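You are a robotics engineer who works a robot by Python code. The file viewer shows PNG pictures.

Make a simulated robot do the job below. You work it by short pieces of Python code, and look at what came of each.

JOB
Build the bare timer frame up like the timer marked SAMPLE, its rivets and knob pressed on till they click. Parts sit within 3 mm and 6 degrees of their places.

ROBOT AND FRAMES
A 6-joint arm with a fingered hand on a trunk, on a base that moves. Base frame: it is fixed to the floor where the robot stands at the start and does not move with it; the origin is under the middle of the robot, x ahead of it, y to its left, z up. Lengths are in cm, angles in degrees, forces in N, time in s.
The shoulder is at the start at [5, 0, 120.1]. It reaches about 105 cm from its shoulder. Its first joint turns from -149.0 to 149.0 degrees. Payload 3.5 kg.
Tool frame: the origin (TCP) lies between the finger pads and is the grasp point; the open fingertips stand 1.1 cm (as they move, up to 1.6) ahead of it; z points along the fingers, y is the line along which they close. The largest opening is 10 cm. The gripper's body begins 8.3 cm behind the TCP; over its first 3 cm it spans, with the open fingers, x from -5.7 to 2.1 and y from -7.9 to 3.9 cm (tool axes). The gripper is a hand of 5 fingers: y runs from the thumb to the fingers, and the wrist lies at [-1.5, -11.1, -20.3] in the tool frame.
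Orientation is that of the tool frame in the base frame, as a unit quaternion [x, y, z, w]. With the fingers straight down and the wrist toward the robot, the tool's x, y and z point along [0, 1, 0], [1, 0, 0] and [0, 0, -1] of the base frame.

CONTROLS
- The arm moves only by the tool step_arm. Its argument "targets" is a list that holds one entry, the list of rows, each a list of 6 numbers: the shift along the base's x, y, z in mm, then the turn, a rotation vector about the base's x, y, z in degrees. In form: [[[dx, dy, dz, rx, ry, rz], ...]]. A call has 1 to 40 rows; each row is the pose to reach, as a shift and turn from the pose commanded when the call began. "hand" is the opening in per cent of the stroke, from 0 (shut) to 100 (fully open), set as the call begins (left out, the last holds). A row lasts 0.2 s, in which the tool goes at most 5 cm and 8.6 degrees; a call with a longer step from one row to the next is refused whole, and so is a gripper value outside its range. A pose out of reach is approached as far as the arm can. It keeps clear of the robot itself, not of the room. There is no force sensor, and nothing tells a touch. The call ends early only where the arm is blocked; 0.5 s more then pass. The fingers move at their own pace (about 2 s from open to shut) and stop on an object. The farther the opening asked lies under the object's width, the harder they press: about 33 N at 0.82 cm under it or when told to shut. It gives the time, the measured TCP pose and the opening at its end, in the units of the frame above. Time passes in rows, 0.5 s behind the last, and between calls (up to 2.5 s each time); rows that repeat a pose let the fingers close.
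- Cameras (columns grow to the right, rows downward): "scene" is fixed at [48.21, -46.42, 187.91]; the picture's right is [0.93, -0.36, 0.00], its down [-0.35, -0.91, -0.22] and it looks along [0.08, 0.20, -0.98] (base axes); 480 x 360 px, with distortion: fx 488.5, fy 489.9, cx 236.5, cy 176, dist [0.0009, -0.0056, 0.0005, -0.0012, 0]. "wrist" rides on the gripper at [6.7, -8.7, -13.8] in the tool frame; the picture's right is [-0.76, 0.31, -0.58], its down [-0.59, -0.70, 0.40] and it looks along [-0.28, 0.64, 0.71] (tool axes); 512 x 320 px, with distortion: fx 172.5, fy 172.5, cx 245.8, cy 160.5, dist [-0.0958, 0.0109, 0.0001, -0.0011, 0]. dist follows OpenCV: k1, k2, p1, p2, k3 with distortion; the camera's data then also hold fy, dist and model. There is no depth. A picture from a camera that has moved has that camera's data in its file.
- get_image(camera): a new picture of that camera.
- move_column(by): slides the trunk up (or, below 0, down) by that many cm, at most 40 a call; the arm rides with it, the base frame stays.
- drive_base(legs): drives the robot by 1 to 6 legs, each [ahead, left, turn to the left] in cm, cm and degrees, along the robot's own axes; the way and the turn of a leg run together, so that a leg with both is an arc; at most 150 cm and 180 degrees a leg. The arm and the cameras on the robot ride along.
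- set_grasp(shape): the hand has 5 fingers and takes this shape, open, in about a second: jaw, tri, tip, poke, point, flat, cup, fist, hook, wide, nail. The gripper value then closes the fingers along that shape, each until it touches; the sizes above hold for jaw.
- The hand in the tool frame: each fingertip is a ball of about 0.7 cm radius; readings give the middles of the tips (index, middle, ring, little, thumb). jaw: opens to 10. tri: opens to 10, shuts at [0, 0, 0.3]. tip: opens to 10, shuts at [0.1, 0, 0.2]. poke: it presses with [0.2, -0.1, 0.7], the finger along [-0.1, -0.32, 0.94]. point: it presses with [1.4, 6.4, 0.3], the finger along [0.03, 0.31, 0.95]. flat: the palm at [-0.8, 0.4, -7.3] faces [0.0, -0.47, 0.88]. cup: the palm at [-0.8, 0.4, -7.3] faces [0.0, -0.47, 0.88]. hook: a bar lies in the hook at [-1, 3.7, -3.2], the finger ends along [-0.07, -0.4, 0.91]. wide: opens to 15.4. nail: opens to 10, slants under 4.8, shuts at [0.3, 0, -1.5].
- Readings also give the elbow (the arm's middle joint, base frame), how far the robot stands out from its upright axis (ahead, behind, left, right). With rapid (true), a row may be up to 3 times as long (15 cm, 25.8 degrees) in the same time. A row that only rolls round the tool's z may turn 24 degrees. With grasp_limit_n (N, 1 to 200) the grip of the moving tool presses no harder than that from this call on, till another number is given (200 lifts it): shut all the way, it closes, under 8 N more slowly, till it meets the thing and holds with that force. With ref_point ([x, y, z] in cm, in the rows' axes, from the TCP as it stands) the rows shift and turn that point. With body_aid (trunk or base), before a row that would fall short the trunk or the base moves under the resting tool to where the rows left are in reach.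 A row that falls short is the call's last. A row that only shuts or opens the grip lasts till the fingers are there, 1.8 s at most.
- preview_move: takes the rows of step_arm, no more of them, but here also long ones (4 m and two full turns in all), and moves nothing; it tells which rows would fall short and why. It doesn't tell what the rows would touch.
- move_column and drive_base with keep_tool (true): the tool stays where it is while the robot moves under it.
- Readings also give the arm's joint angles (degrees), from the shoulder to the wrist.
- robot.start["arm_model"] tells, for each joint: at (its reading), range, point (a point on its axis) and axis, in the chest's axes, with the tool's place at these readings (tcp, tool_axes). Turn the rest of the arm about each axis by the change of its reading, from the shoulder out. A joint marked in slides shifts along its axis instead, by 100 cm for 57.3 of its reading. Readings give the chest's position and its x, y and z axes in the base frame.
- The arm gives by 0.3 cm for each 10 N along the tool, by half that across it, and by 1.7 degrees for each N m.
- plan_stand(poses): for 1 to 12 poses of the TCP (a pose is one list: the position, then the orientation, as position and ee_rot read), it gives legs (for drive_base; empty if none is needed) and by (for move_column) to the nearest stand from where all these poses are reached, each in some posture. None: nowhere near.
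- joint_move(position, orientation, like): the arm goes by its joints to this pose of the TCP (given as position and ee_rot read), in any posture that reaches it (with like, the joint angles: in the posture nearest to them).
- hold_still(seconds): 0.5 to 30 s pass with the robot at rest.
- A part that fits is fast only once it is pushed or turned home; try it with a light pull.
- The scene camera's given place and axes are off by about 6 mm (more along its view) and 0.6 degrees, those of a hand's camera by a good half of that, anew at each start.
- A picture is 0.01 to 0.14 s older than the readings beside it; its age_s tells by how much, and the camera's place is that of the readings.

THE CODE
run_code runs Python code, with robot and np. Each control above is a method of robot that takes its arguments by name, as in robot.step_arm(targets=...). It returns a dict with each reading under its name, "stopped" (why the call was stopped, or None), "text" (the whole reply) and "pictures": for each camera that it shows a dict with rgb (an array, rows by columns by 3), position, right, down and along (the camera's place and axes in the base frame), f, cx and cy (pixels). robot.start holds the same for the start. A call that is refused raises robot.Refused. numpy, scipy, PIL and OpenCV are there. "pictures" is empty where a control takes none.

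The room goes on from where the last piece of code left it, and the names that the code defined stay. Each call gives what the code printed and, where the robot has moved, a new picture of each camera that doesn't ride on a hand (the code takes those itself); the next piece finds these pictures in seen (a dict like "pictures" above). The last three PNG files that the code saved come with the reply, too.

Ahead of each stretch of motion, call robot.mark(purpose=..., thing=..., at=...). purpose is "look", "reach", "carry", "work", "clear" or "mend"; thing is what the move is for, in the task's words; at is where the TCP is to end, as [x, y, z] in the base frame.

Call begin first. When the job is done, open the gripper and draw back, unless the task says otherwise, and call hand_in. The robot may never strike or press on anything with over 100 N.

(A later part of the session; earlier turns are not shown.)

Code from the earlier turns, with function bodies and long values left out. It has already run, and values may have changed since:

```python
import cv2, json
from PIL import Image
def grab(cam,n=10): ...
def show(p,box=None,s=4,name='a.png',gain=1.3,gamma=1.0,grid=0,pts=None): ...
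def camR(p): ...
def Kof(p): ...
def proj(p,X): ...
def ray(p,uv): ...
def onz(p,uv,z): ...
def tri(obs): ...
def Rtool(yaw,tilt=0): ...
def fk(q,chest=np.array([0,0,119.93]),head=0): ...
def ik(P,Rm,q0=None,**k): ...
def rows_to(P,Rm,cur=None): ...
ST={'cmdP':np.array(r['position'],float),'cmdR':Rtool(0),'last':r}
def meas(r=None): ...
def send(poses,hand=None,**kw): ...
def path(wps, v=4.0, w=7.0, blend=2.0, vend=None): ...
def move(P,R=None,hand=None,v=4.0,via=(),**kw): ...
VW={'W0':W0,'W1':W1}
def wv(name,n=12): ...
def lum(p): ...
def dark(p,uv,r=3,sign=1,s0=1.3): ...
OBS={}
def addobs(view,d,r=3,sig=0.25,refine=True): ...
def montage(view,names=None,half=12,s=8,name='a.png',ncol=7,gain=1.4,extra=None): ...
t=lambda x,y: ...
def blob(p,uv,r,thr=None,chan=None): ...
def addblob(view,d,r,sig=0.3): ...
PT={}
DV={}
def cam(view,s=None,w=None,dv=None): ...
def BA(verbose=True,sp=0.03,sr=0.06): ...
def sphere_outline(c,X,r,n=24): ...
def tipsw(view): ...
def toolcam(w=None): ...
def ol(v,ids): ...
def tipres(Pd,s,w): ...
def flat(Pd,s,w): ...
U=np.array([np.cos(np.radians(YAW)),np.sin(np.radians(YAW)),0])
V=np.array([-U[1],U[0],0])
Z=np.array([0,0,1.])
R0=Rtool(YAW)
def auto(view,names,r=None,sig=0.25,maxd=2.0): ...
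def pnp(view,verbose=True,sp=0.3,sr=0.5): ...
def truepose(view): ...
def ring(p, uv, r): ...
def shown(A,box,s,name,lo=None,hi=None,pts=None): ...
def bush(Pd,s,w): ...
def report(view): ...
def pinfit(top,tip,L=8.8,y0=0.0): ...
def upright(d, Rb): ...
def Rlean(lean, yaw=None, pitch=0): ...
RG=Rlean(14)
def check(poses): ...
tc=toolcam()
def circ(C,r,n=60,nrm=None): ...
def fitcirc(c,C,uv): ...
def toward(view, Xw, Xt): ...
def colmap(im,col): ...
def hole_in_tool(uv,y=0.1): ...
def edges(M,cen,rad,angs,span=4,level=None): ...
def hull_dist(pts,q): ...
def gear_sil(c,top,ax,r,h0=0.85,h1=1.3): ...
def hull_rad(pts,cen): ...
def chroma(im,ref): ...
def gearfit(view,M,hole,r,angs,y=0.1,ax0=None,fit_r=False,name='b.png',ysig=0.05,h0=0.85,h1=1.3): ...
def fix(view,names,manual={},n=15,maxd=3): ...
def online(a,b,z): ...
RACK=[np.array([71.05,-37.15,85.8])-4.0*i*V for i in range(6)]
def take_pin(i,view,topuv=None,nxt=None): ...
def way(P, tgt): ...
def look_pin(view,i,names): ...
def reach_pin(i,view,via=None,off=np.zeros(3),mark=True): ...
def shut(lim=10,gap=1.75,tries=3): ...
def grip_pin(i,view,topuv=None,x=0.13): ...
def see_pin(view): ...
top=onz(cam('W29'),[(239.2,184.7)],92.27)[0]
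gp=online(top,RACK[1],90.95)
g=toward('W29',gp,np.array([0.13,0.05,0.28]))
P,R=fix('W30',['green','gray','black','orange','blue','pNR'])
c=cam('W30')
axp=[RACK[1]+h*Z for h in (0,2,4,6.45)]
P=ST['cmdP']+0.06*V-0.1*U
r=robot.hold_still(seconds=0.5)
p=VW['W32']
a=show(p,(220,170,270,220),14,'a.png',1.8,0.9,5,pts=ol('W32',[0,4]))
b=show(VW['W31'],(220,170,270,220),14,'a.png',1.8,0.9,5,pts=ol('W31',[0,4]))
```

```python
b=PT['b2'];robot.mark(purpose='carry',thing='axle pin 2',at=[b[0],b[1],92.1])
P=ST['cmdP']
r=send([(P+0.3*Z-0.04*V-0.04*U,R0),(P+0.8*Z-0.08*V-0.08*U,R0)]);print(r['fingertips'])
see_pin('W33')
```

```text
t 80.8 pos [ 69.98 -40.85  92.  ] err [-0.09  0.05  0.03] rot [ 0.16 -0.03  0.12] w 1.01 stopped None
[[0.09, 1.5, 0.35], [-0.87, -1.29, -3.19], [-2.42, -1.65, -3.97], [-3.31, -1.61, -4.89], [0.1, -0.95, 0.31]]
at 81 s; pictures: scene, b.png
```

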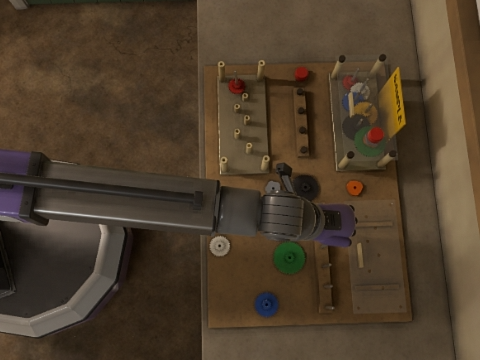

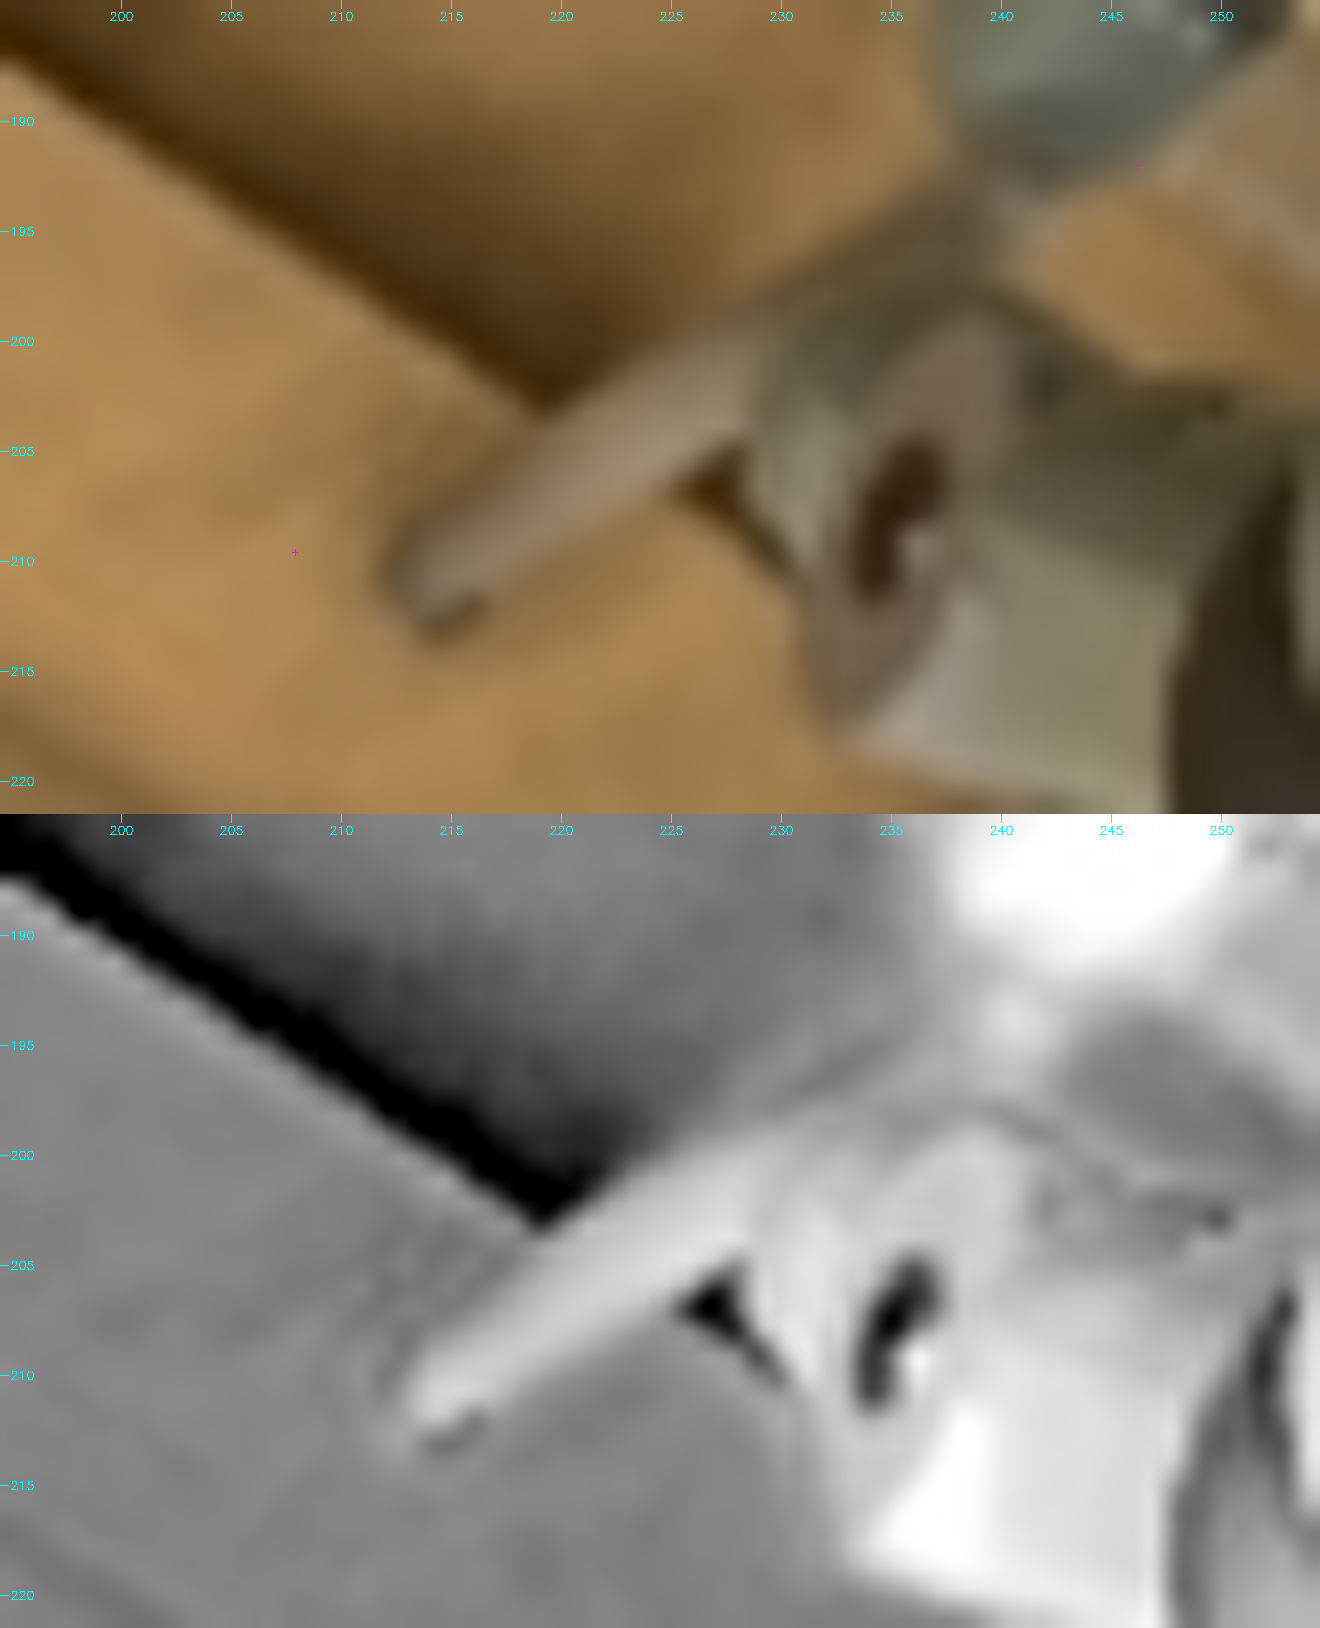

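```python
for v,uv in [('W31',(245.8,191.1)),('W33',(240.0,193.8)),('W25g',(247.4,190.6)),('W5',(246.3,193.0)),('W27',(245.6,190.4))]:
    if v not in DV:
        auto(v,['green','gray','black','orange'],sig=0.3,maxd=3);pnp(v,verbose=False,sp=0.1,sr=0.1)
    P,R=truepose(v);c=cam(v);i=0 if v=='W5' else 1
    top=onz(c,[uv],92.27)[0];tt=R.T@(top-P);bb=R.T@(RACK[i]-P)
    print(v,'lean',np.round([(top-RACK[i])@U,(top-RACK[i])@V],2),'top',tt,'at pinch',online(tt,bb,0.28),VW[v]['tips'][[0,4]].ravel())
```

```text
green [232.42 285.37] [-0.27  0.71] | gray [ 88.96 250.22] [-0.63  0.95] | black [138.72 188.31] [-0.59  0.68] | orange [189.82 132.07] [-0.63  0.04] | 
W31 dv [ 0.07 -0.04  0.   -0.    0.   -0.06] sd [0.02 0.02 0.04 0.1  0.09 0.08] rms 0.12
W31 lean [0.33 0.52] top [ 0.23  0.05 -1.08] at pinch [ 0.12 -0.02  0.28] [ 0.12  1.45  0.32  0.1  -0.95  0.31]
green [227.17 284.43] [1.29 0.13] | gray [ 87.66 250.1 ] [1.66 0.37] | black [135.9  190.16] [1.21 0.23] | orange [186.4  134.65] [ 0.89 -0.03] | 
W33 dv [ 0.    0.13 -0.06  0.02  0.01 -0.03] sd [0.02 0.02 0.04 0.1  0.09 0.07] rms 0.09
W33 lean [0.17 0.55] top [ 0.31 -0.06 -0.25] at pinch [ 0.26 -0.07  0.28] [ 0.09  1.5   0.35  0.1  -0.95  0.31]
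green [226.45 281.9 ] [0.22 0.58] | gray [ 82.07 245.03] [0.03 0.64] | black [132.64 184.24] [0.07 0.61] | orange [185.17 129.24] [0.04 0.31] | 
W25g dv [ 0.05  0.02 -0.01  0.01 -0.01 -0.  ] sd [0.02 0.02 0.04 0.1  0.09 0.07] rms 0.05
W25g lean [ 0.51 -0.47] top [-0.03  0.35 -0.85] at pinch [0.05 0.27 0.28] [ 0.09  1.17  0.22  0.12 -0.47  0.3 ]
green [251.53 293.22] [ 0.07 -0.85] | gray [120.76 265.79] [ 1.01 -0.92] | black [163.77 203.71] [ 0.49 -0.49] | orange [206.77 144.96] [ 0.06 -0.41] | 
W5 dv [-0.08  0.04  0.04  0.    0.02 -0.03] sd [0.02 0.02 0.05 0.1  0.1  0.08] rms 0.12
W5 lean [ 0.08 -0.53] top [ 0.03  0.   -0.93] at pinch [ 0.13 -0.01  0.28] [ 0.12  0.9   0.22  0.11 -0.73  0.34]
W27 lean [ 0.45 -0.47] top [ 0.23  0.16 -0.99] at pinch [0.32 0.07 0.28] [ 0.18  1.54  0.3  -0.05 -1.66  0.34]
at 81 s; pictures: none, as the robot has not moved
```

```python
robot.mark(purpose='mend',thing='axle pin 2',at=[69.95,-40.8,91.2])
top=onz(cam('W33'),[(240.0,193.8)],92.27)[0]
gp=online(top,RACK[1],90.95)
g=toward('W33',gp,np.array([0.12,-0.08,0.28]))
P=ST['cmdP']
r=send([(P+(g-P)*k,R0) for k in (0.1,0.5,0.85,1)],hand=11);print(r['fingertips'])
def pin_at(view,i,uv):
    P,R=truepose(view);c=cam(view);top=onz(c,[uv],92.27)[0];tt=R.T@(top-P);bb=R.T@(RACK[i]-P)
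    print(view,'lean',np.round([(top-RACK[i])@U,(top-RACK[i])@V],2),'top',tt,'at pinch',online(tt,bb,0.28));return top
P,R=fix('W34',['green','gray','black','orange','blue','pNR'])
c=cam('W34');axp=[RACK[1]+h*Z for h in (0,2,4,6.45)]
show(VW['W34'],(205,170,270,220),20,'b.png',1.8,0.9,5,pts=np.r_[proj(c,axp+[top]),ol('W34',[0,4])]);print(proj(c,top))
```

```text
t 82.2 pos [ 70.1  -40.8   91.31] err [0.02 0.03 0.13] rot [ 0.16 -0.03  0.12] w 1.08 stopped None
[[0.07, 1.23, 0.35], [-0.87, -1.29, -3.19], [-2.36, -1.63, -4.07], [-3.31, -1.61, -4.89], [-0.05, -1.32, 0.24]]
W34 dv [-0.02  0.04  0.04  0.01  0.02 -0.03] sd [0.02 0.02 0.04 0.1  0.1  0.07] rms 0.1
{'green': (0.1, -0.0), 'gray': (-0.1, -0.0), 'black': (-0.0, -0.1), 'orange': (0.1, 0.2)}
W34 true [ 70.02 -40.69  91.2 ] true-cmd [-0.06  0.14  0.02] rot [0.01 0.03 0.26] read-cmd [0.02 0.03 0.13]
[[245.41 191.75]]
at 82 s; pictures: scene, b.png
```

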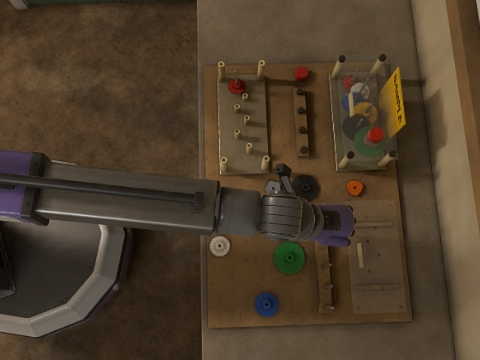

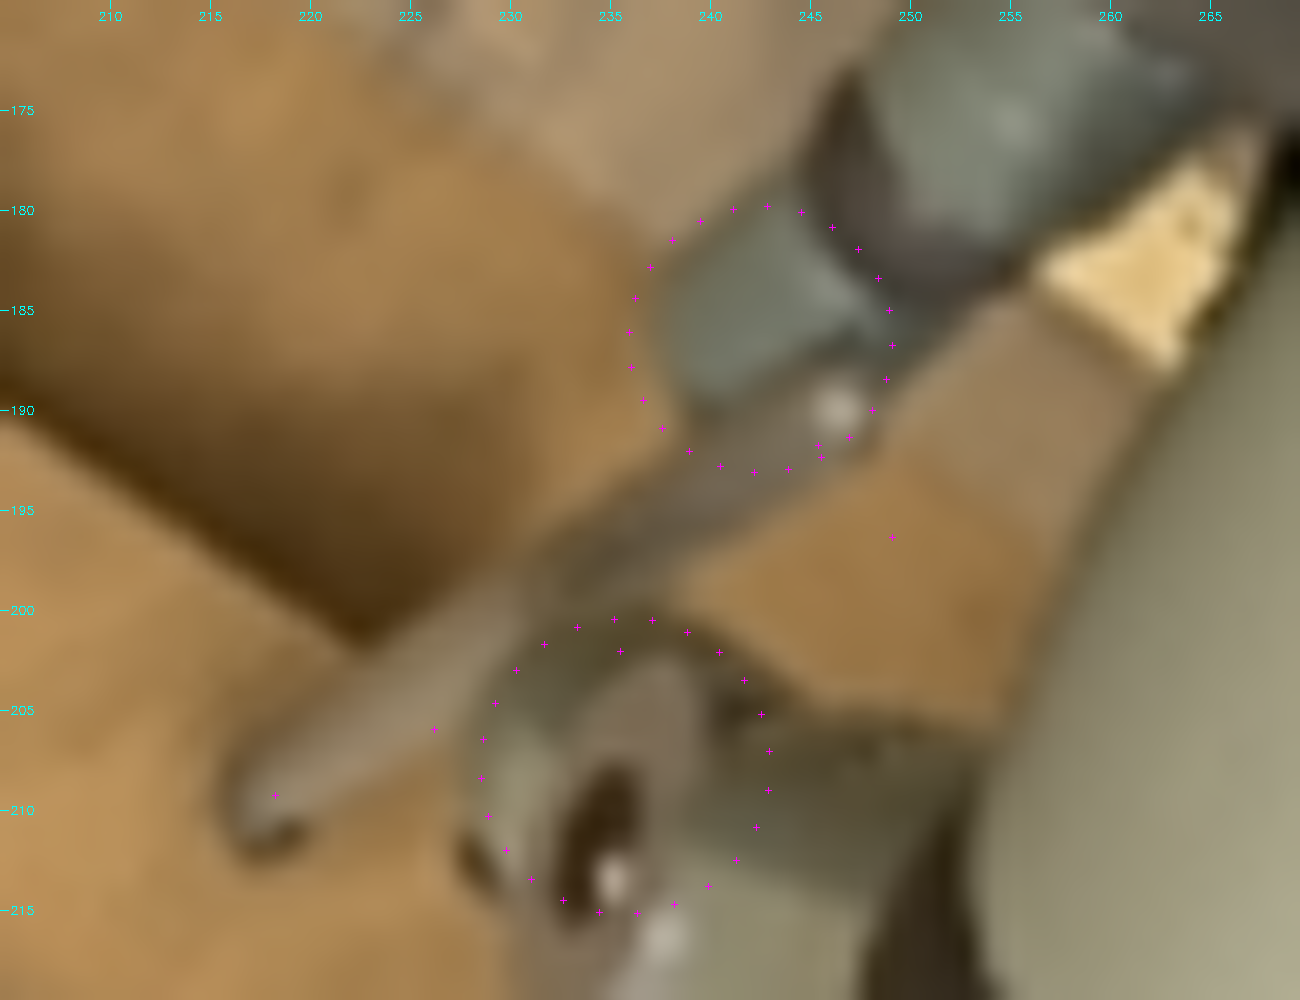

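```python
top=pin_at('W34',1,(246.4,189.9))
g=toward('W34',online(top,RACK[1],90.92),np.array([0.12,-0.08,0.28]))
send([(g,R0)])
r=send([(g,R0)],hand=0,grasp_limit_n=8);print(r['fingertips'])
see_pin('W35')
```

```text
W34 lean [0.41 0.52] top [ 0.2   0.2  -1.07] at pinch [0.1  0.12 0.28]
t 82.8 pos [ 70.14 -40.74  91.16] err [-0.12  0.18 -0.02] rot [ 0.16 -0.03  0.12] w 1.08 stopped None
t 84.1 pos [ 70.13 -40.74  91.16] err [-0.13  0.18 -0.02] rot [ 0.16 -0.03  0.12] w 0.42 stopped None
[[0.23, 0.72, 0.22], [-0.86, -1.46, -3.65], [-2.25, -1.95, -4.7], [-3.11, -1.74, -5.67], [-0.05, -0.9, 0.26]]
at 84 s; pictures: scene, b.png
```

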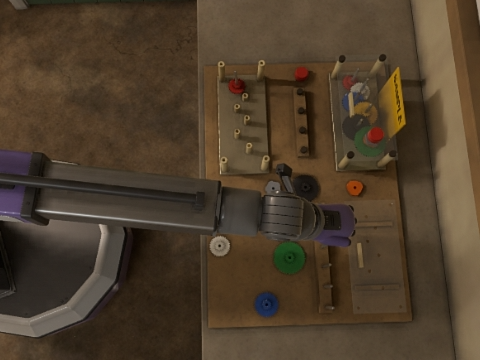

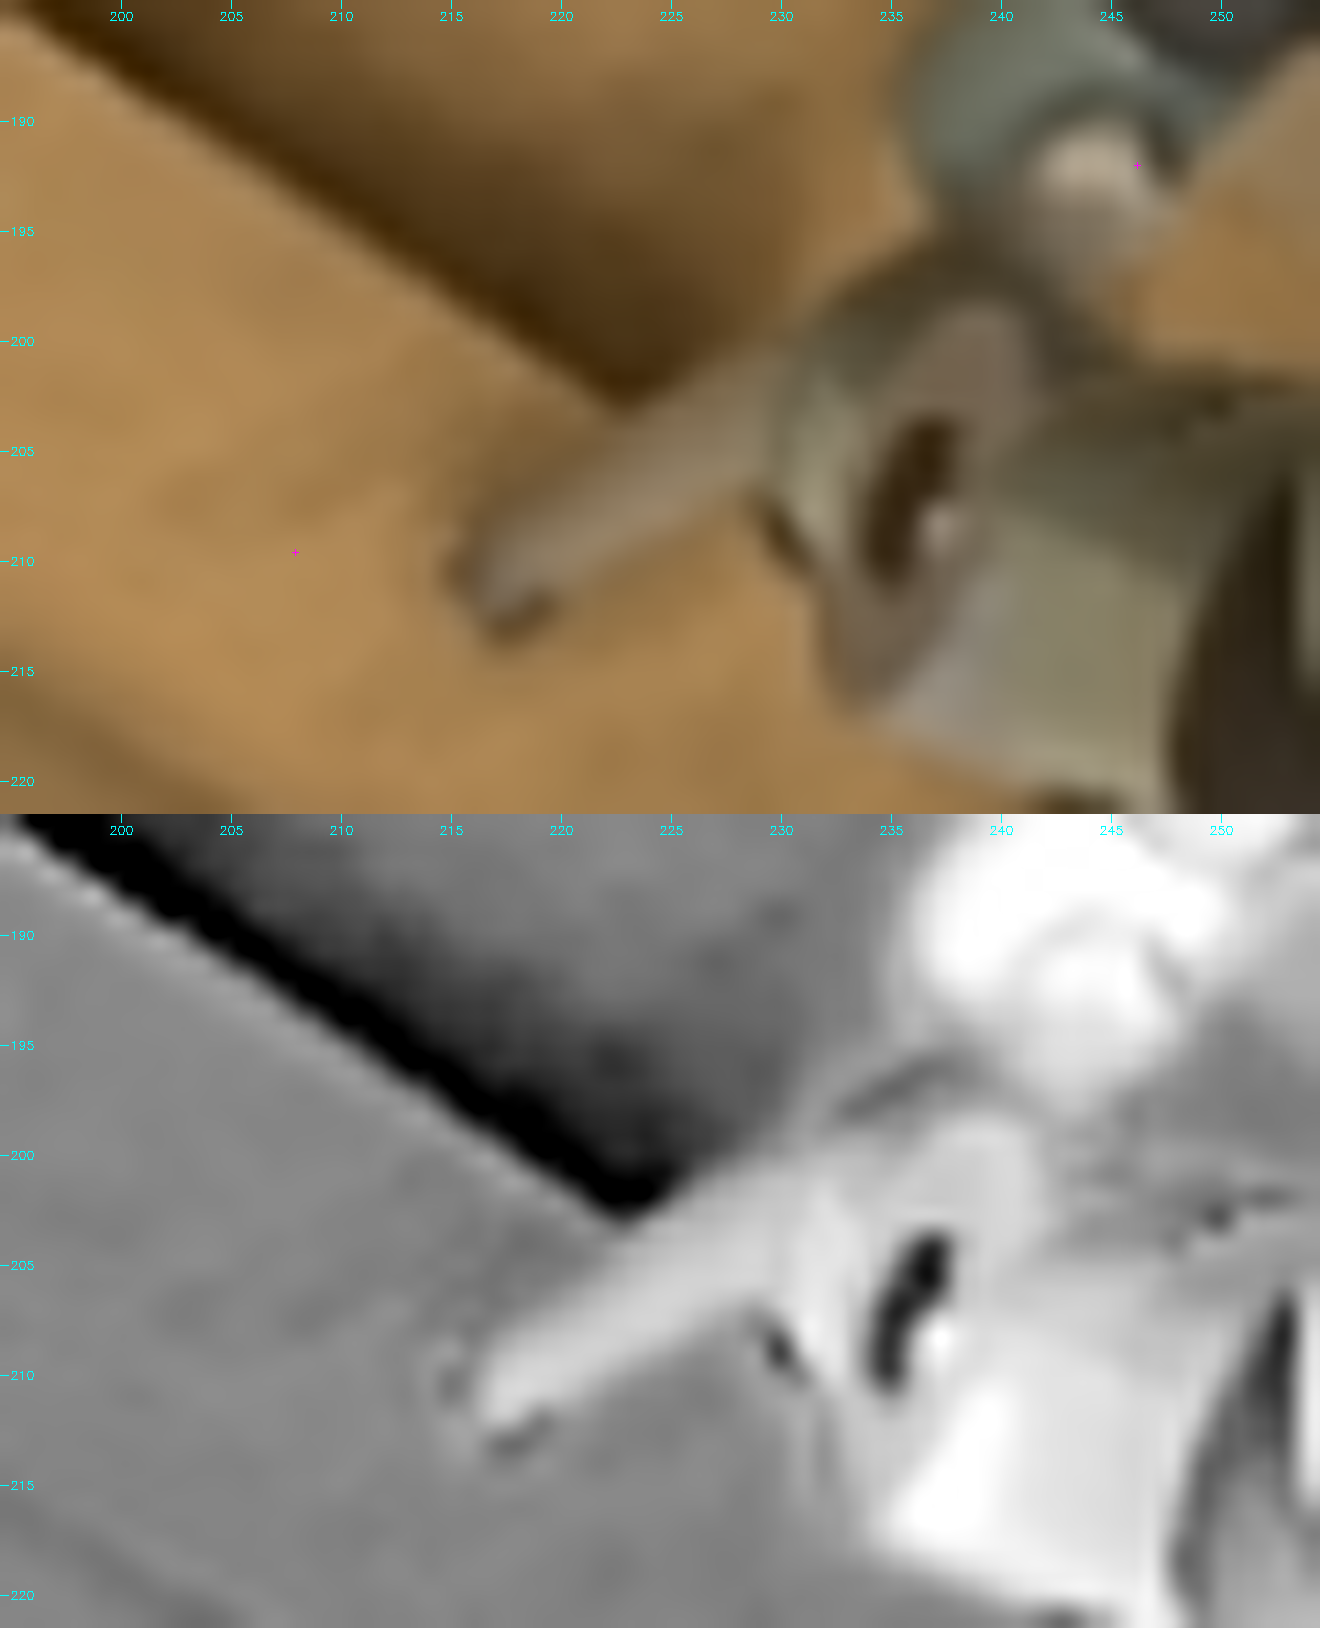

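```python
b=PT['b2'];robot.mark(purpose='carry',thing='axle pin 2',at=[b[0],b[1],92.1])
P=ST['cmdP'];a=Z+0.02*U+0.05*V
r=send([(P+h*a,R0) for h in (0.1,0.5,1.2,2.2,3.0,3.4)]);print(r['fingertips'])
see_pin('W36')
```

```text
t 85.8 pos [ 70.41 -40.72  94.65] err [0.03 0.06 0.07] rot [ 0.16 -0.03  0.12] w 0.42 stopped None
[[0.23, 0.72, 0.22], [-0.86, -1.57, -4.86], [-2.36, -1.92, -5.5], [-3.2, -1.67, -6.27], [-0.05, -0.9, 0.26]]
at 86 s; pictures: scene, b.png
```

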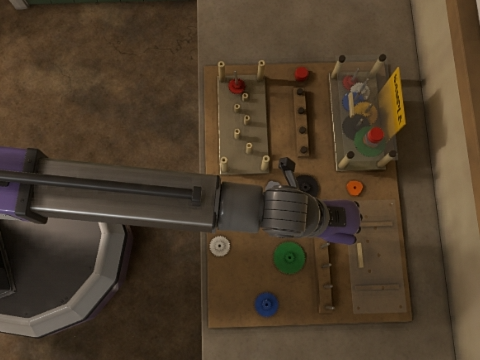

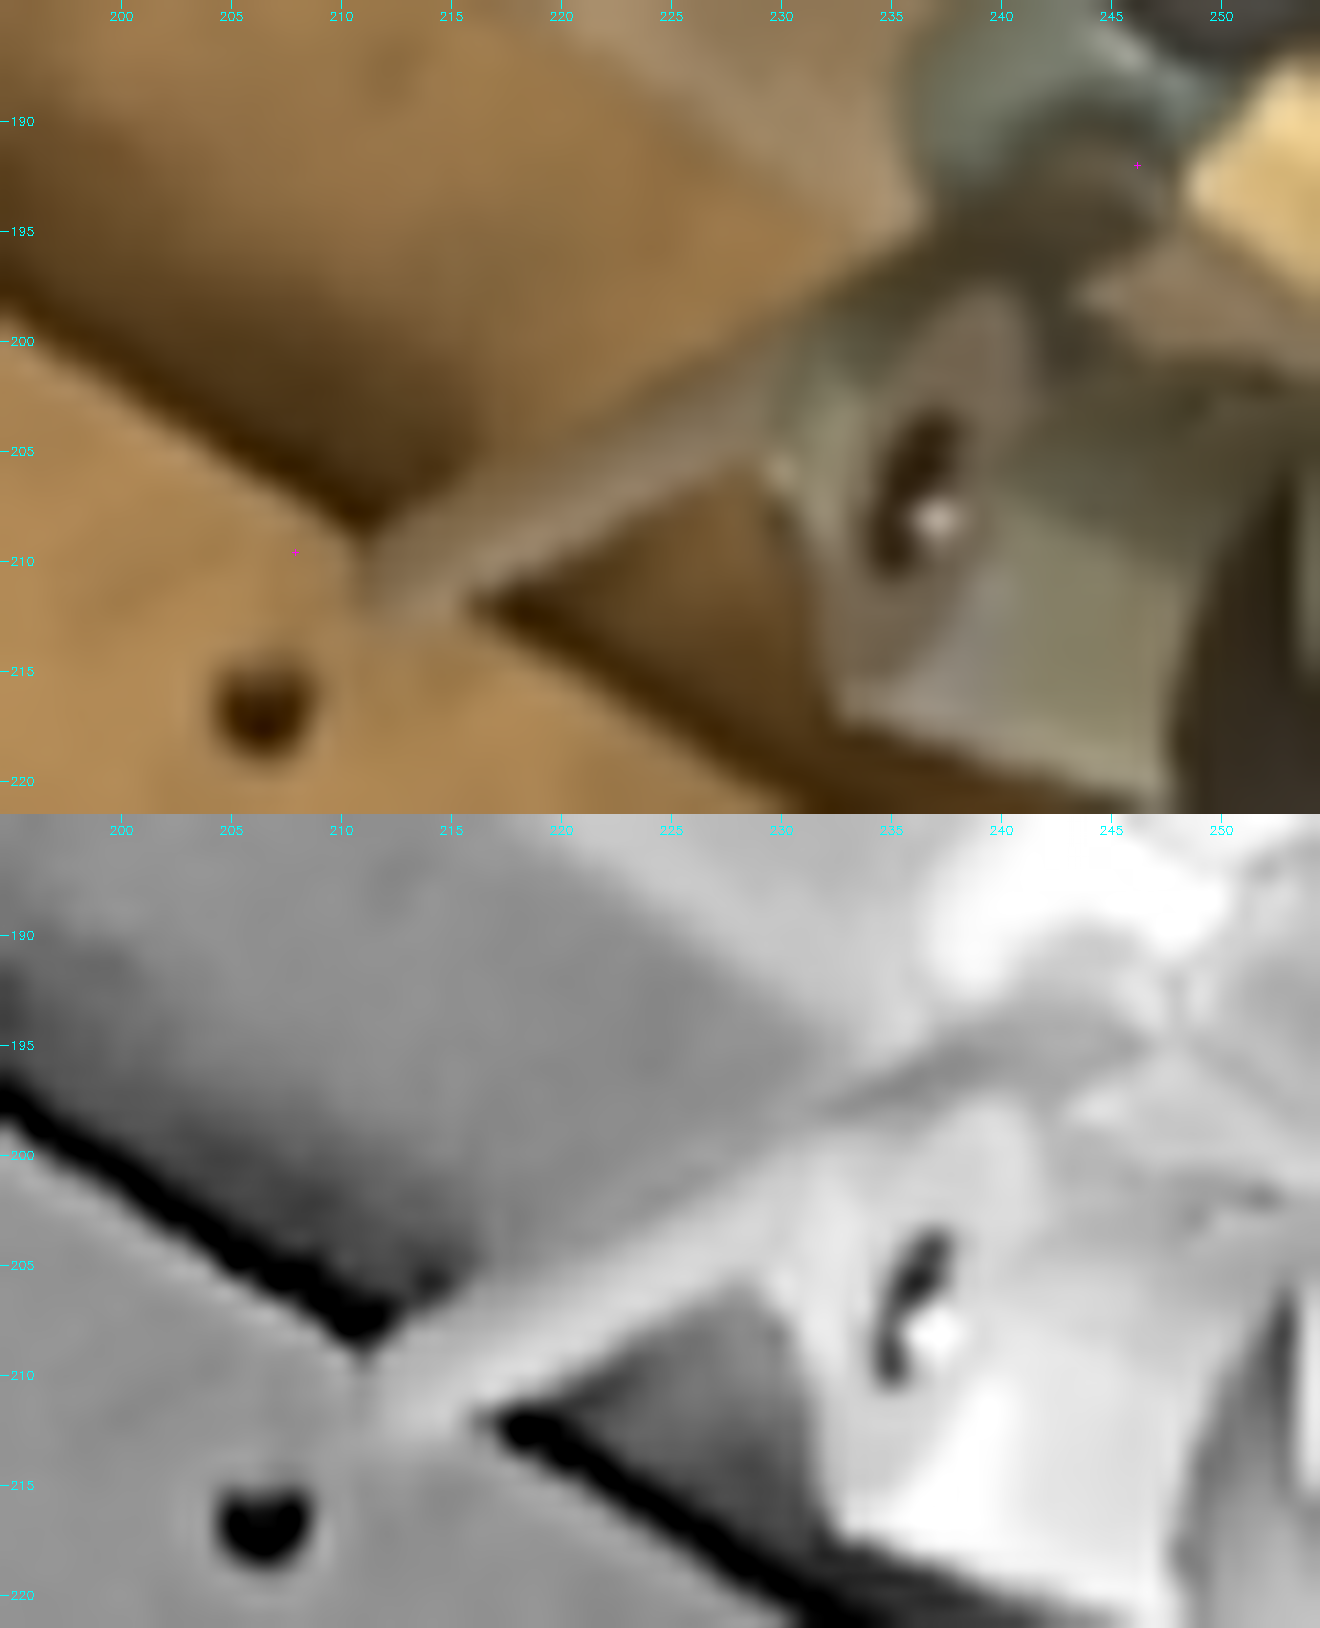

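```python
e,d=pinfit((245.0,192.3),(212.3,210.8),8.75,y0=-0.09)
Rp=upright(d,R0)
def carry_pin(i,e,Rp,view):
    b=PT['b%d'%(i+1)];P=ST['cmdP']
    tgt=b+0.8*Z-Rp@e-np.array([-0.1,0.22,0.02]);z=max(tgt[2]+2.0,97.3)
    via=[(np.r_[(P+3*V+0.5*U)[:2],z],ST['cmdR']),(np.r_[(np.array([63.59,-24.53,0])+3.6*U)[:2],z],Rp),(np.r_[(tgt+2.5*U-1.5*V)[:2],z],Rp),(tgt+1.5*Z,Rp)]
    move(tgt,Rp,via=via,v=3.2);print(ST['last']['fingertips'])
    look_pin2(i,view)
def look_pin2(i,view):
    b=PT['b%d'%(i+1)]
    P,R=fix(view,[n for n in ['pFL','pFR','b3','b4','b5','b6','pNL','yellow','sFL','sFR','gray','green','blue','black'] if n not in GONE and n!='b%d'%(i+1) and vis(PT[n])],n=25)
    print('tip-bush',P+R@e-b)
    p=VW[view];im=p['rgb'];ch=(im[...,2]/(im.sum(2)+10));c=cam(view)
    pts=np.r_[proj(tc,[e]),proj(c,b)]
    a=show(p,(195,185,255,222),22,'b.png',1.5,0.9,5,pts=pts);b_=shown(ch,(195,185,255,222),22,'b.png')
    Image.fromarray(np.vstack([a,b_])).save('b.png')
    S=grab('scene',15);q=proj(cam('S0'),[b,P+R@e]);show(S,(int(q[0,0])-18,int(q[0,1])-22,int(q[0,0])+18,int(q[0,1])+12),16,'c.png',1.6,0.9,5,pts=q)
HAND=np.array([(226,196),(232,178),(246,165),(262,150),(290,122),(310,122),(345,140),(420,185),(512,155),(512,320),(375,320),(375,282),(335,255),(318,228),(268,252),(246,244),(222,232)],np.float32)
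def vis(X):
    tcn=toolcam();q=proj(tcn,ST['cmdR'].T@(X-ST['cmdP']))[0]
    return cv2.pointPolygonTest(HAND,(float(q[0]),float(q[1])),True)<-3
GONE={'red','b1'}
carry_pin(1,e,Rp,'W37')
```

```text
pin x0,slide 0.16 1.35 tilt [-4.57  1.55] tip [-0.43  0.11  7.62]
t 89.7 pos [65.77 -8.39 94.63] err [0.04 0.13 0.09] rot [ 0.07 -0.28 -0.08] w 0.05 stopped None
[[0.23, 0.72, 0.22], [-0.86, -1.57, -4.86], [-2.36, -1.92, -5.5], [-3.2, -1.67, -6.27], [0.16, -0.9, 0.25]]
W37 dv [-0.1   0.04 -0.07  0.02 -0.05 -0.04] sd [0.02 0.02 0.04 0.09 0.09 0.06] rms 0.21
{'pFL': (-0.1, -0.2), 'pFR': (0.1, 0.4), 'b5': (-0.1, -0.2), 'b6': (0.1, 0.0), 'pNL': (-0.0, 0.4), 'yellow': (-0.1, -0.1), 'sFL': (-0.1, -0.5), 'sFR': (0.1, -0.2)}
W37 true [65.64 -8.37 94.59] true-cmd [-0.09  0.15  0.05] rot [ 0.01 -0.23  0.01] read-cmd [0.04 0.13 0.09]
tip-bush [ 0.04 -0.07  0.83]
at 90 s; pictures: scene, b.png, c.png
```

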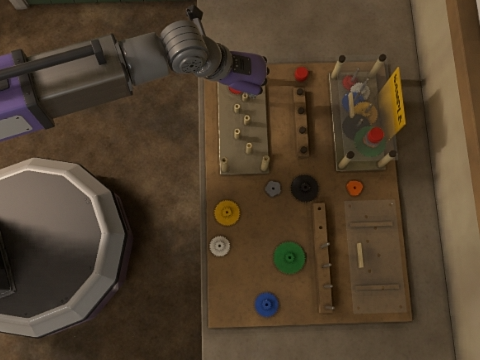

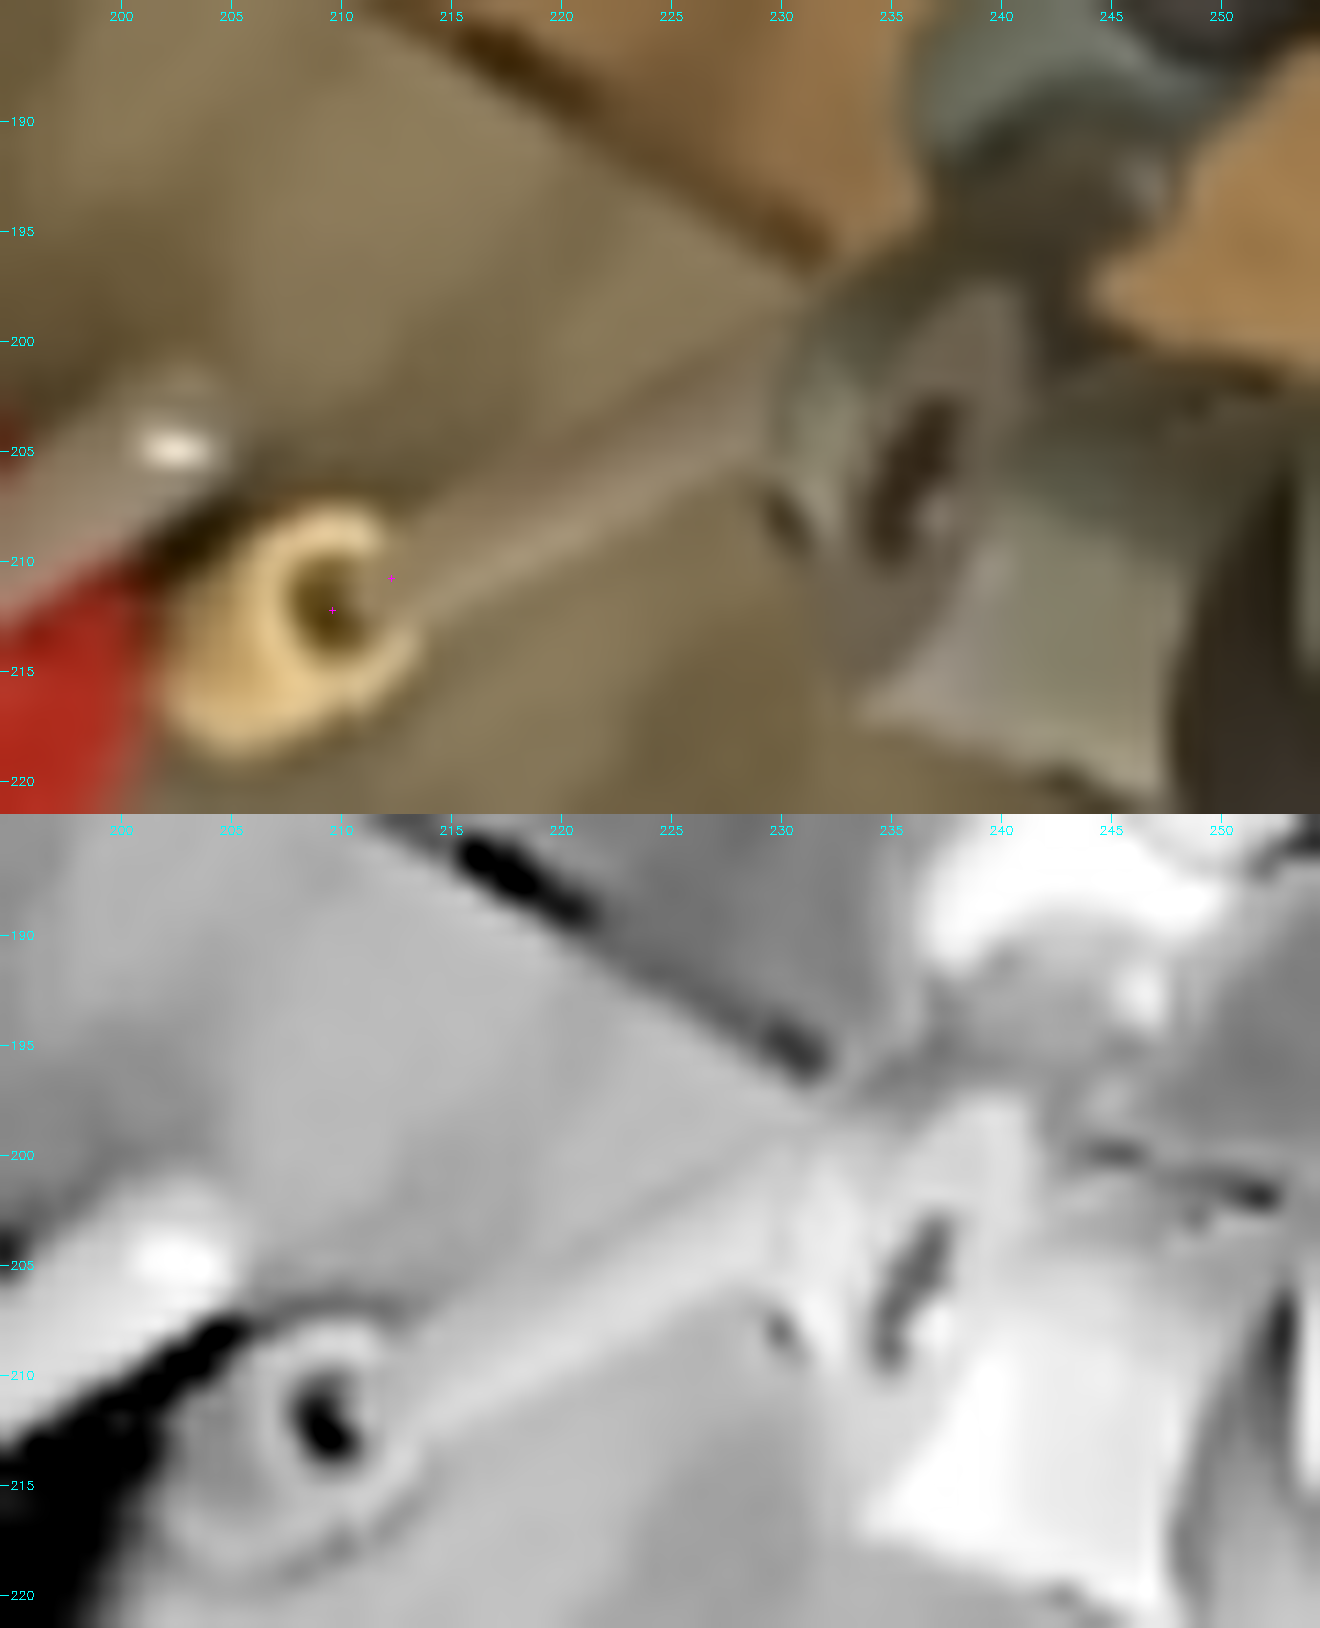

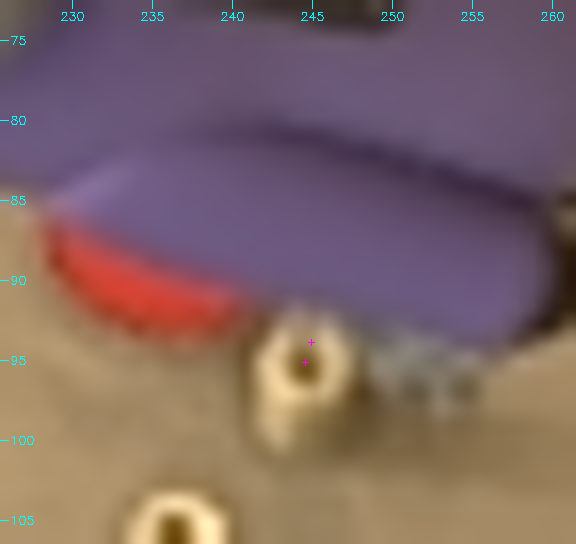

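```python
def insert_pin(i,view,corr=None):
    b=PT['b%d'%(i+1)];P,R=truepose(view);off=P+R@e-b
    corr=-off*[1,1,0] if corr is None else corr
    P0=ST['cmdP']+corr;D=(P+R@e)[2]-84.2;h0=off[2]
    hs=[h0*0.3,h0*0.75,h0+0.15,h0+0.5]+list(np.linspace(h0+0.5,D,max(2,int(np.ceil((D-h0-0.5)/0.8))+1))[1:])
    r=send([(P0-h*Z,Rp) for h in hs]);print(r['fingertips'])
    p=wv(view+'i',12)
    a=show(p,(195,175,265,225),12,'b.png',1.5,0.9,5,pts=proj(cam(view+'i'),[b,b*[1,1,0]+[0,0,92.96]]))
    return a
a=insert_pin(1,'W37')
```

```text
t 91.2 pos [65.5  -8.31 91.9 ] err [-0.18  0.13  0.12] rot [ 0.14 -0.38  0.08] w 0.05 stopped None
[[0.23, 0.72, 0.22], [-0.86, -1.57, -4.86], [-2.36, -1.92, -5.5], [-3.2, -1.67, -6.27], [0.16, -0.9, 0.25]]
at 91 s; pictures: scene, b.png
```

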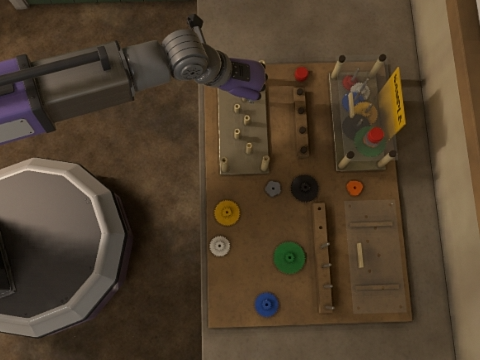

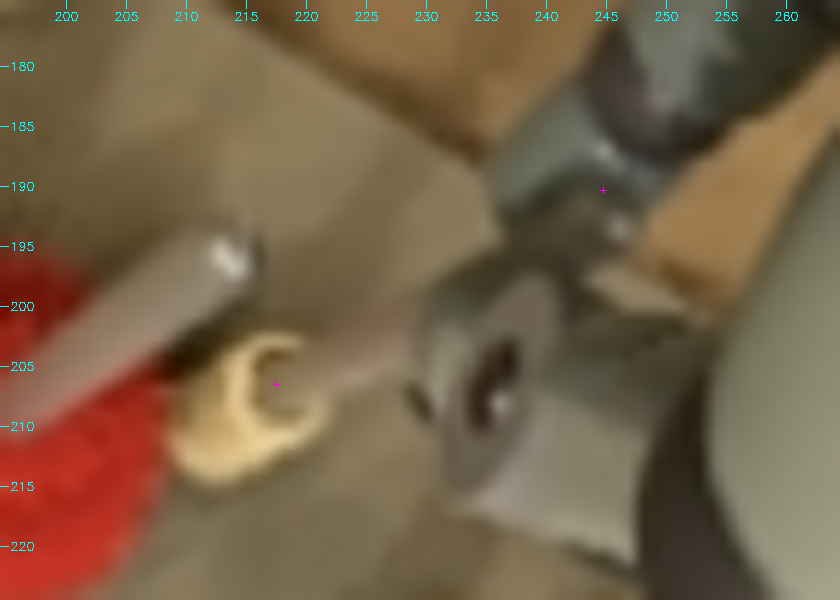

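```python
PINTOP={}
def release_pin(i,view):
    robot.mark(purpose='clear',thing='axle pin %d'%(i+1),at=list(ST['cmdP']+3.5*Z))
    P=ST['cmdP'];R=ST['cmdR']
    r=send([(P,R),(P,R),(P+0.2*Z,R),(P+1.2*Z,R),(P+2.6*Z,R),(P+3.4*Z,R)],hand=24)
    fix(view,[n for n in ['pFL','pFR','b3','b4','b5','b6','pNL','pNR','yellow','sFL','sFR','gray','green','blue','black'] if n not in GONE and vis(PT[n])])
def reach_gear(name,view,RGi,via):
    g=np.array([PT[name][0],PT[name][1],84.47+0.9])-RGi@np.array([0.08,0.0,0.3])-np.array([-0.05,0.12,0.03])
    robot.mark(purpose='reach',thing=name+' gear',at=list(g-0.9*Z))
    move(g,RGi,via=via+[(g+4*Z,RGi)],hand=28,v=3.8);print(ST['last']['fingertips'])
    P,R=fix(view,[n for n in ['yellow','white','green','gray','black','blue','orange','pNL','pNR'] if n not in GONE and (vis(PT[n]) or n==name)])
    c=cam(view);q=OBS[(view,name)][0];C=onz(c,[q],PT[name][2])[0];print(C,PT[name]);return C
def pintop_show(i,view,S,name='c.png'):
    b=PT['b%d'%(i+1)];X=b*[1,1,0]+[0,0,92.96]
    q=proj(cam('S0'),X)[0];a=show(S,(int(q[0])-12,int(q[1])-12,int(q[0])+13,int(q[1])+18),22,name,1.6,0.9,5,pts=[q])
    q=proj(cam(view),X)[0];b_=show(VW[view],(int(q[0])-15,int(q[1])-12,int(q[0])+15,int(q[1])+18),22,name,1.6,0.9,5,pts=[q])
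    Image.fromarray(np.hstack([a,b_])).save(name)
GONE|={'b2'}
release_pin(1,'W38')
Cw=reach_gear('white','W39',RG,[(np.array([61,-14,96.2]),Rlean(8)),(np.array([53,-28,95]),RG)])
S=grab('scene',25);VW['S2']=S;pintop_show(1,'W38',S)
c=cam('W39');show(VW['W39'],(200,160,275,230),12,'b.png',1.3,0.9,5,pts=np.r_[proj(c,[Cw]),ol('W39',[0,4])])
```

```text
t 93.8 pos [65.68 -8.36 94.96] err [-0.    0.08 -0.22] rot [ 0.   -0.18 -0.07] w 2.69 stopped None
W38 dv [ 0.01  0.02 -0.06  0.02 -0.   -0.04] sd [0.02 0.02 0.04 0.09 0.08 0.06] rms 0.13
{'pFL': (-0.0, -0.2), 'pFR': (0.1, 0.2), 'b5': (-0.0, 0.1), 'pNL': (0.1, 0.0), 'yellow': (-0.1, -0.0), 'sFL': (-0.2, 0.0), 'sFR': (-0.0, -0.2)}
W38 true [65.55 -8.27 95.07] true-cmd [-0.13  0.17 -0.11] rot [ 0.02 -0.24  0.  ] read-cmd [-0.    0.08 -0.22]
t 97.6 pos [ 48.75 -36.97  85.59] err [ 0.1   0.08 -0.02] rot [ 0.08 -0.04  0.31] w 3.2 stopped None
[[0.02, 2.13, 0.27], [-0.98, -1.1, -3.24], [-2.43, -1.69, -4.04], [-3.32, -1.64, -4.88], [-0.04, -2.1, 0.3]]
W39 dv [-0.04 -0.01 -0.07  0.06  0.04 -0.05] sd [0.03 0.02 0.03 0.09 0.08 0.07] rms 0.21
{'yellow': (-0.1, 0.3), 'white': (-0.2, 0.2), 'gray': (0.1, 0.0), 'black': (0.2, -0.1), 'orange': (-0.2, 0.0), 'pNL': (0.4, -0.3), 'pNR': (-0.3, 0.1)}
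W39 true [ 48.74 -36.85  85.56] true-cmd [ 0.08  0.2  -0.05] rot [ 0.06 -0.02  0.33] read-cmd [ 0.1   0.08 -0.02]
[ 48.68 -36.81  84.73] [ 48.65 -36.79  84.73]
at 98 s; pictures: scene, c.png, b.png
```

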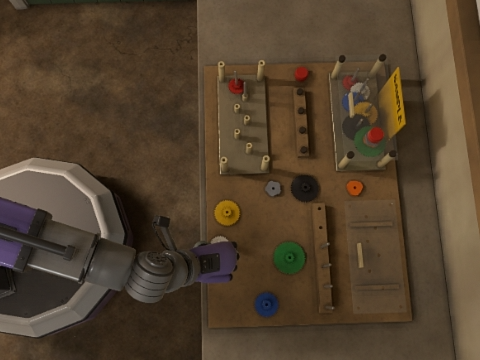

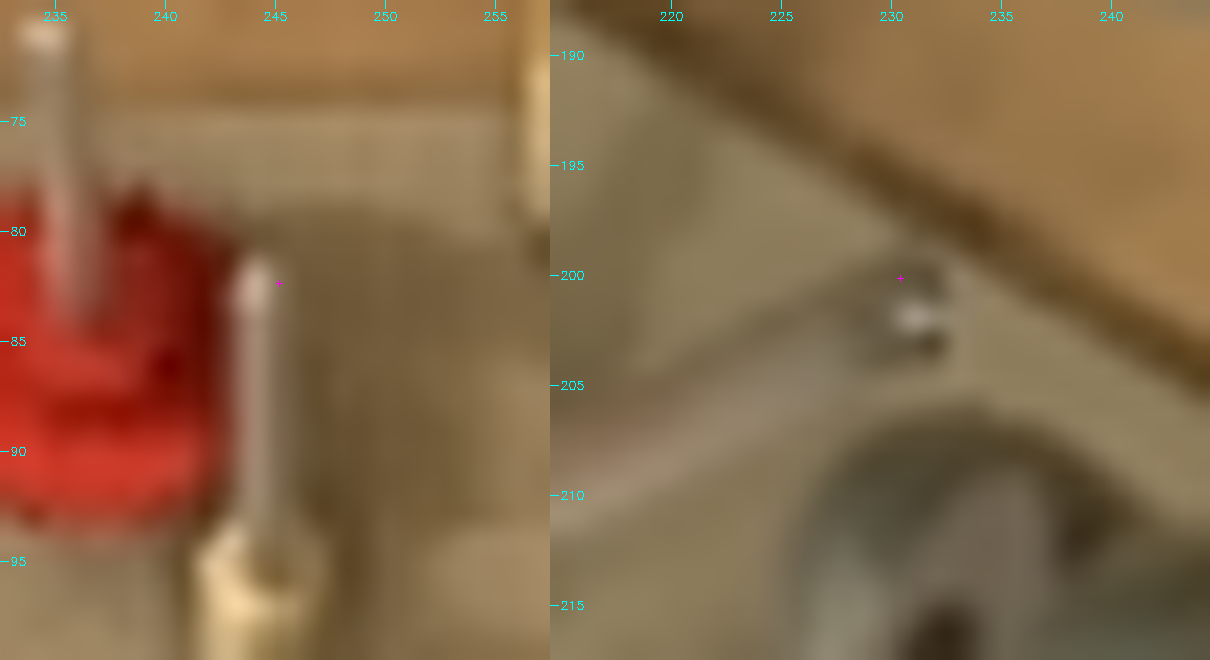

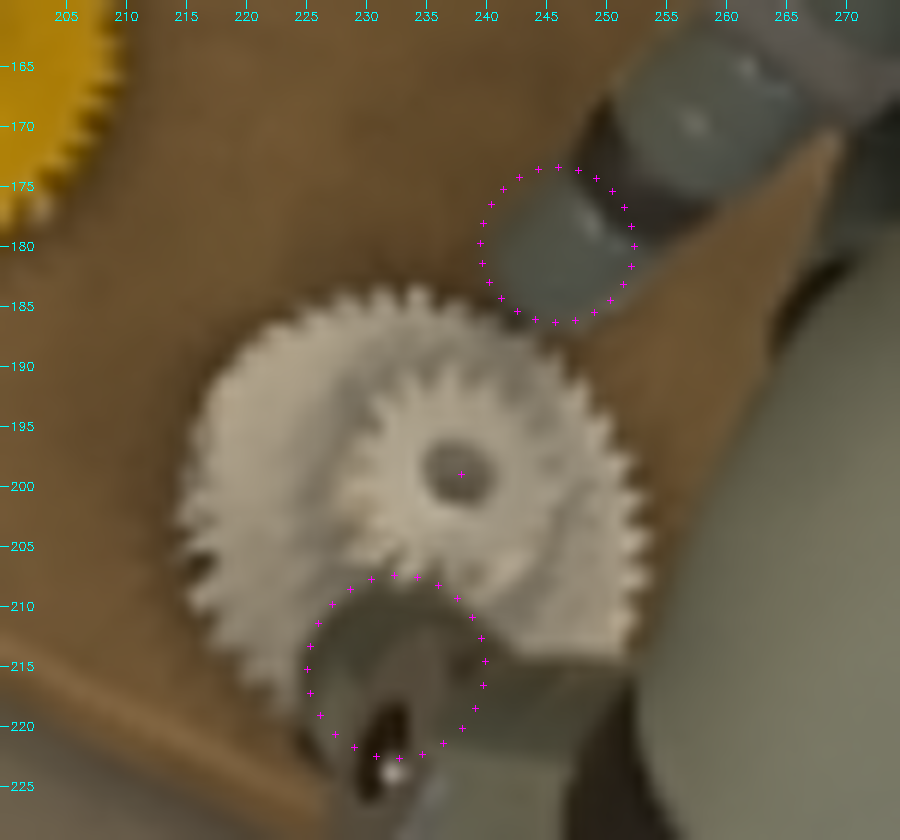

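```python
def pintop(i,suv,view,wuv):
    X,res=tri([(cam('S0'),suv),(cam(view),wuv)]);a=onz(cam('S0'),[suv],92.96)[0];b=onz(cam(view),[wuv],92.96)[0];B=PT['b%d'%(i+1)]
    print('tri',X,res,'scene',a,'wrist',b);T=0.5*(a+b);T[2]=93.05;print('lean u,v',(T-B)@U,(T-B)@V);PINTOP[i]=T;return T
pintop(1,(244.2,82.7),'W38',(231.2,201.6))
def grip_gear(name,view,C,RGi,zb=84.45,lim=9):
    g=toward(view,np.array([C[0],C[1],zb]),np.array([0.08,-0.05,0.3]))
    P=ST['cmdP']
    send([(P+(g-P)*k,RGi) for k in (0.35,0.8,1)],hand=25)
    r=send([(g,RGi)],hand=0,grasp_limit_n=lim);print(r['fingertips'])
    p=wv(view+'g',10);a=show(p,(200,160,275,230),10,'a.png',1.3,0.9,5)
    return g,a
g,a=grip_gear('white','W39',Cw,RG)
```

```text
tri [65.38 -8.14 93.1 ] [array([ 0.1, -0.1]), array([-0. ,  0.3])] scene [65.37 -8.09 92.96] wrist [65.46 -8.2  92.96]
lean u,v -0.1572784464497681 -0.10606390938190562
t 98.7 pos [ 48.6  -37.11  84.71] err [ 0.01  0.05 -0.06] rot [ 0.24 -0.06  0.31] w 2.77 stopped None
t 99.9 pos [ 48.58 -37.1   84.71] err [-0.01  0.06 -0.06] rot [0.17 0.03 0.32] w 1.56 stopped None
[[0.03, 1.54, 0.31], [-0.96, -1.26, -3.41], [-2.44, -1.71, -4.24], [-3.33, -1.59, -5.03], [0.12, -1.03, 0.27]]
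at 100 s; pictures: scene, a.png
```

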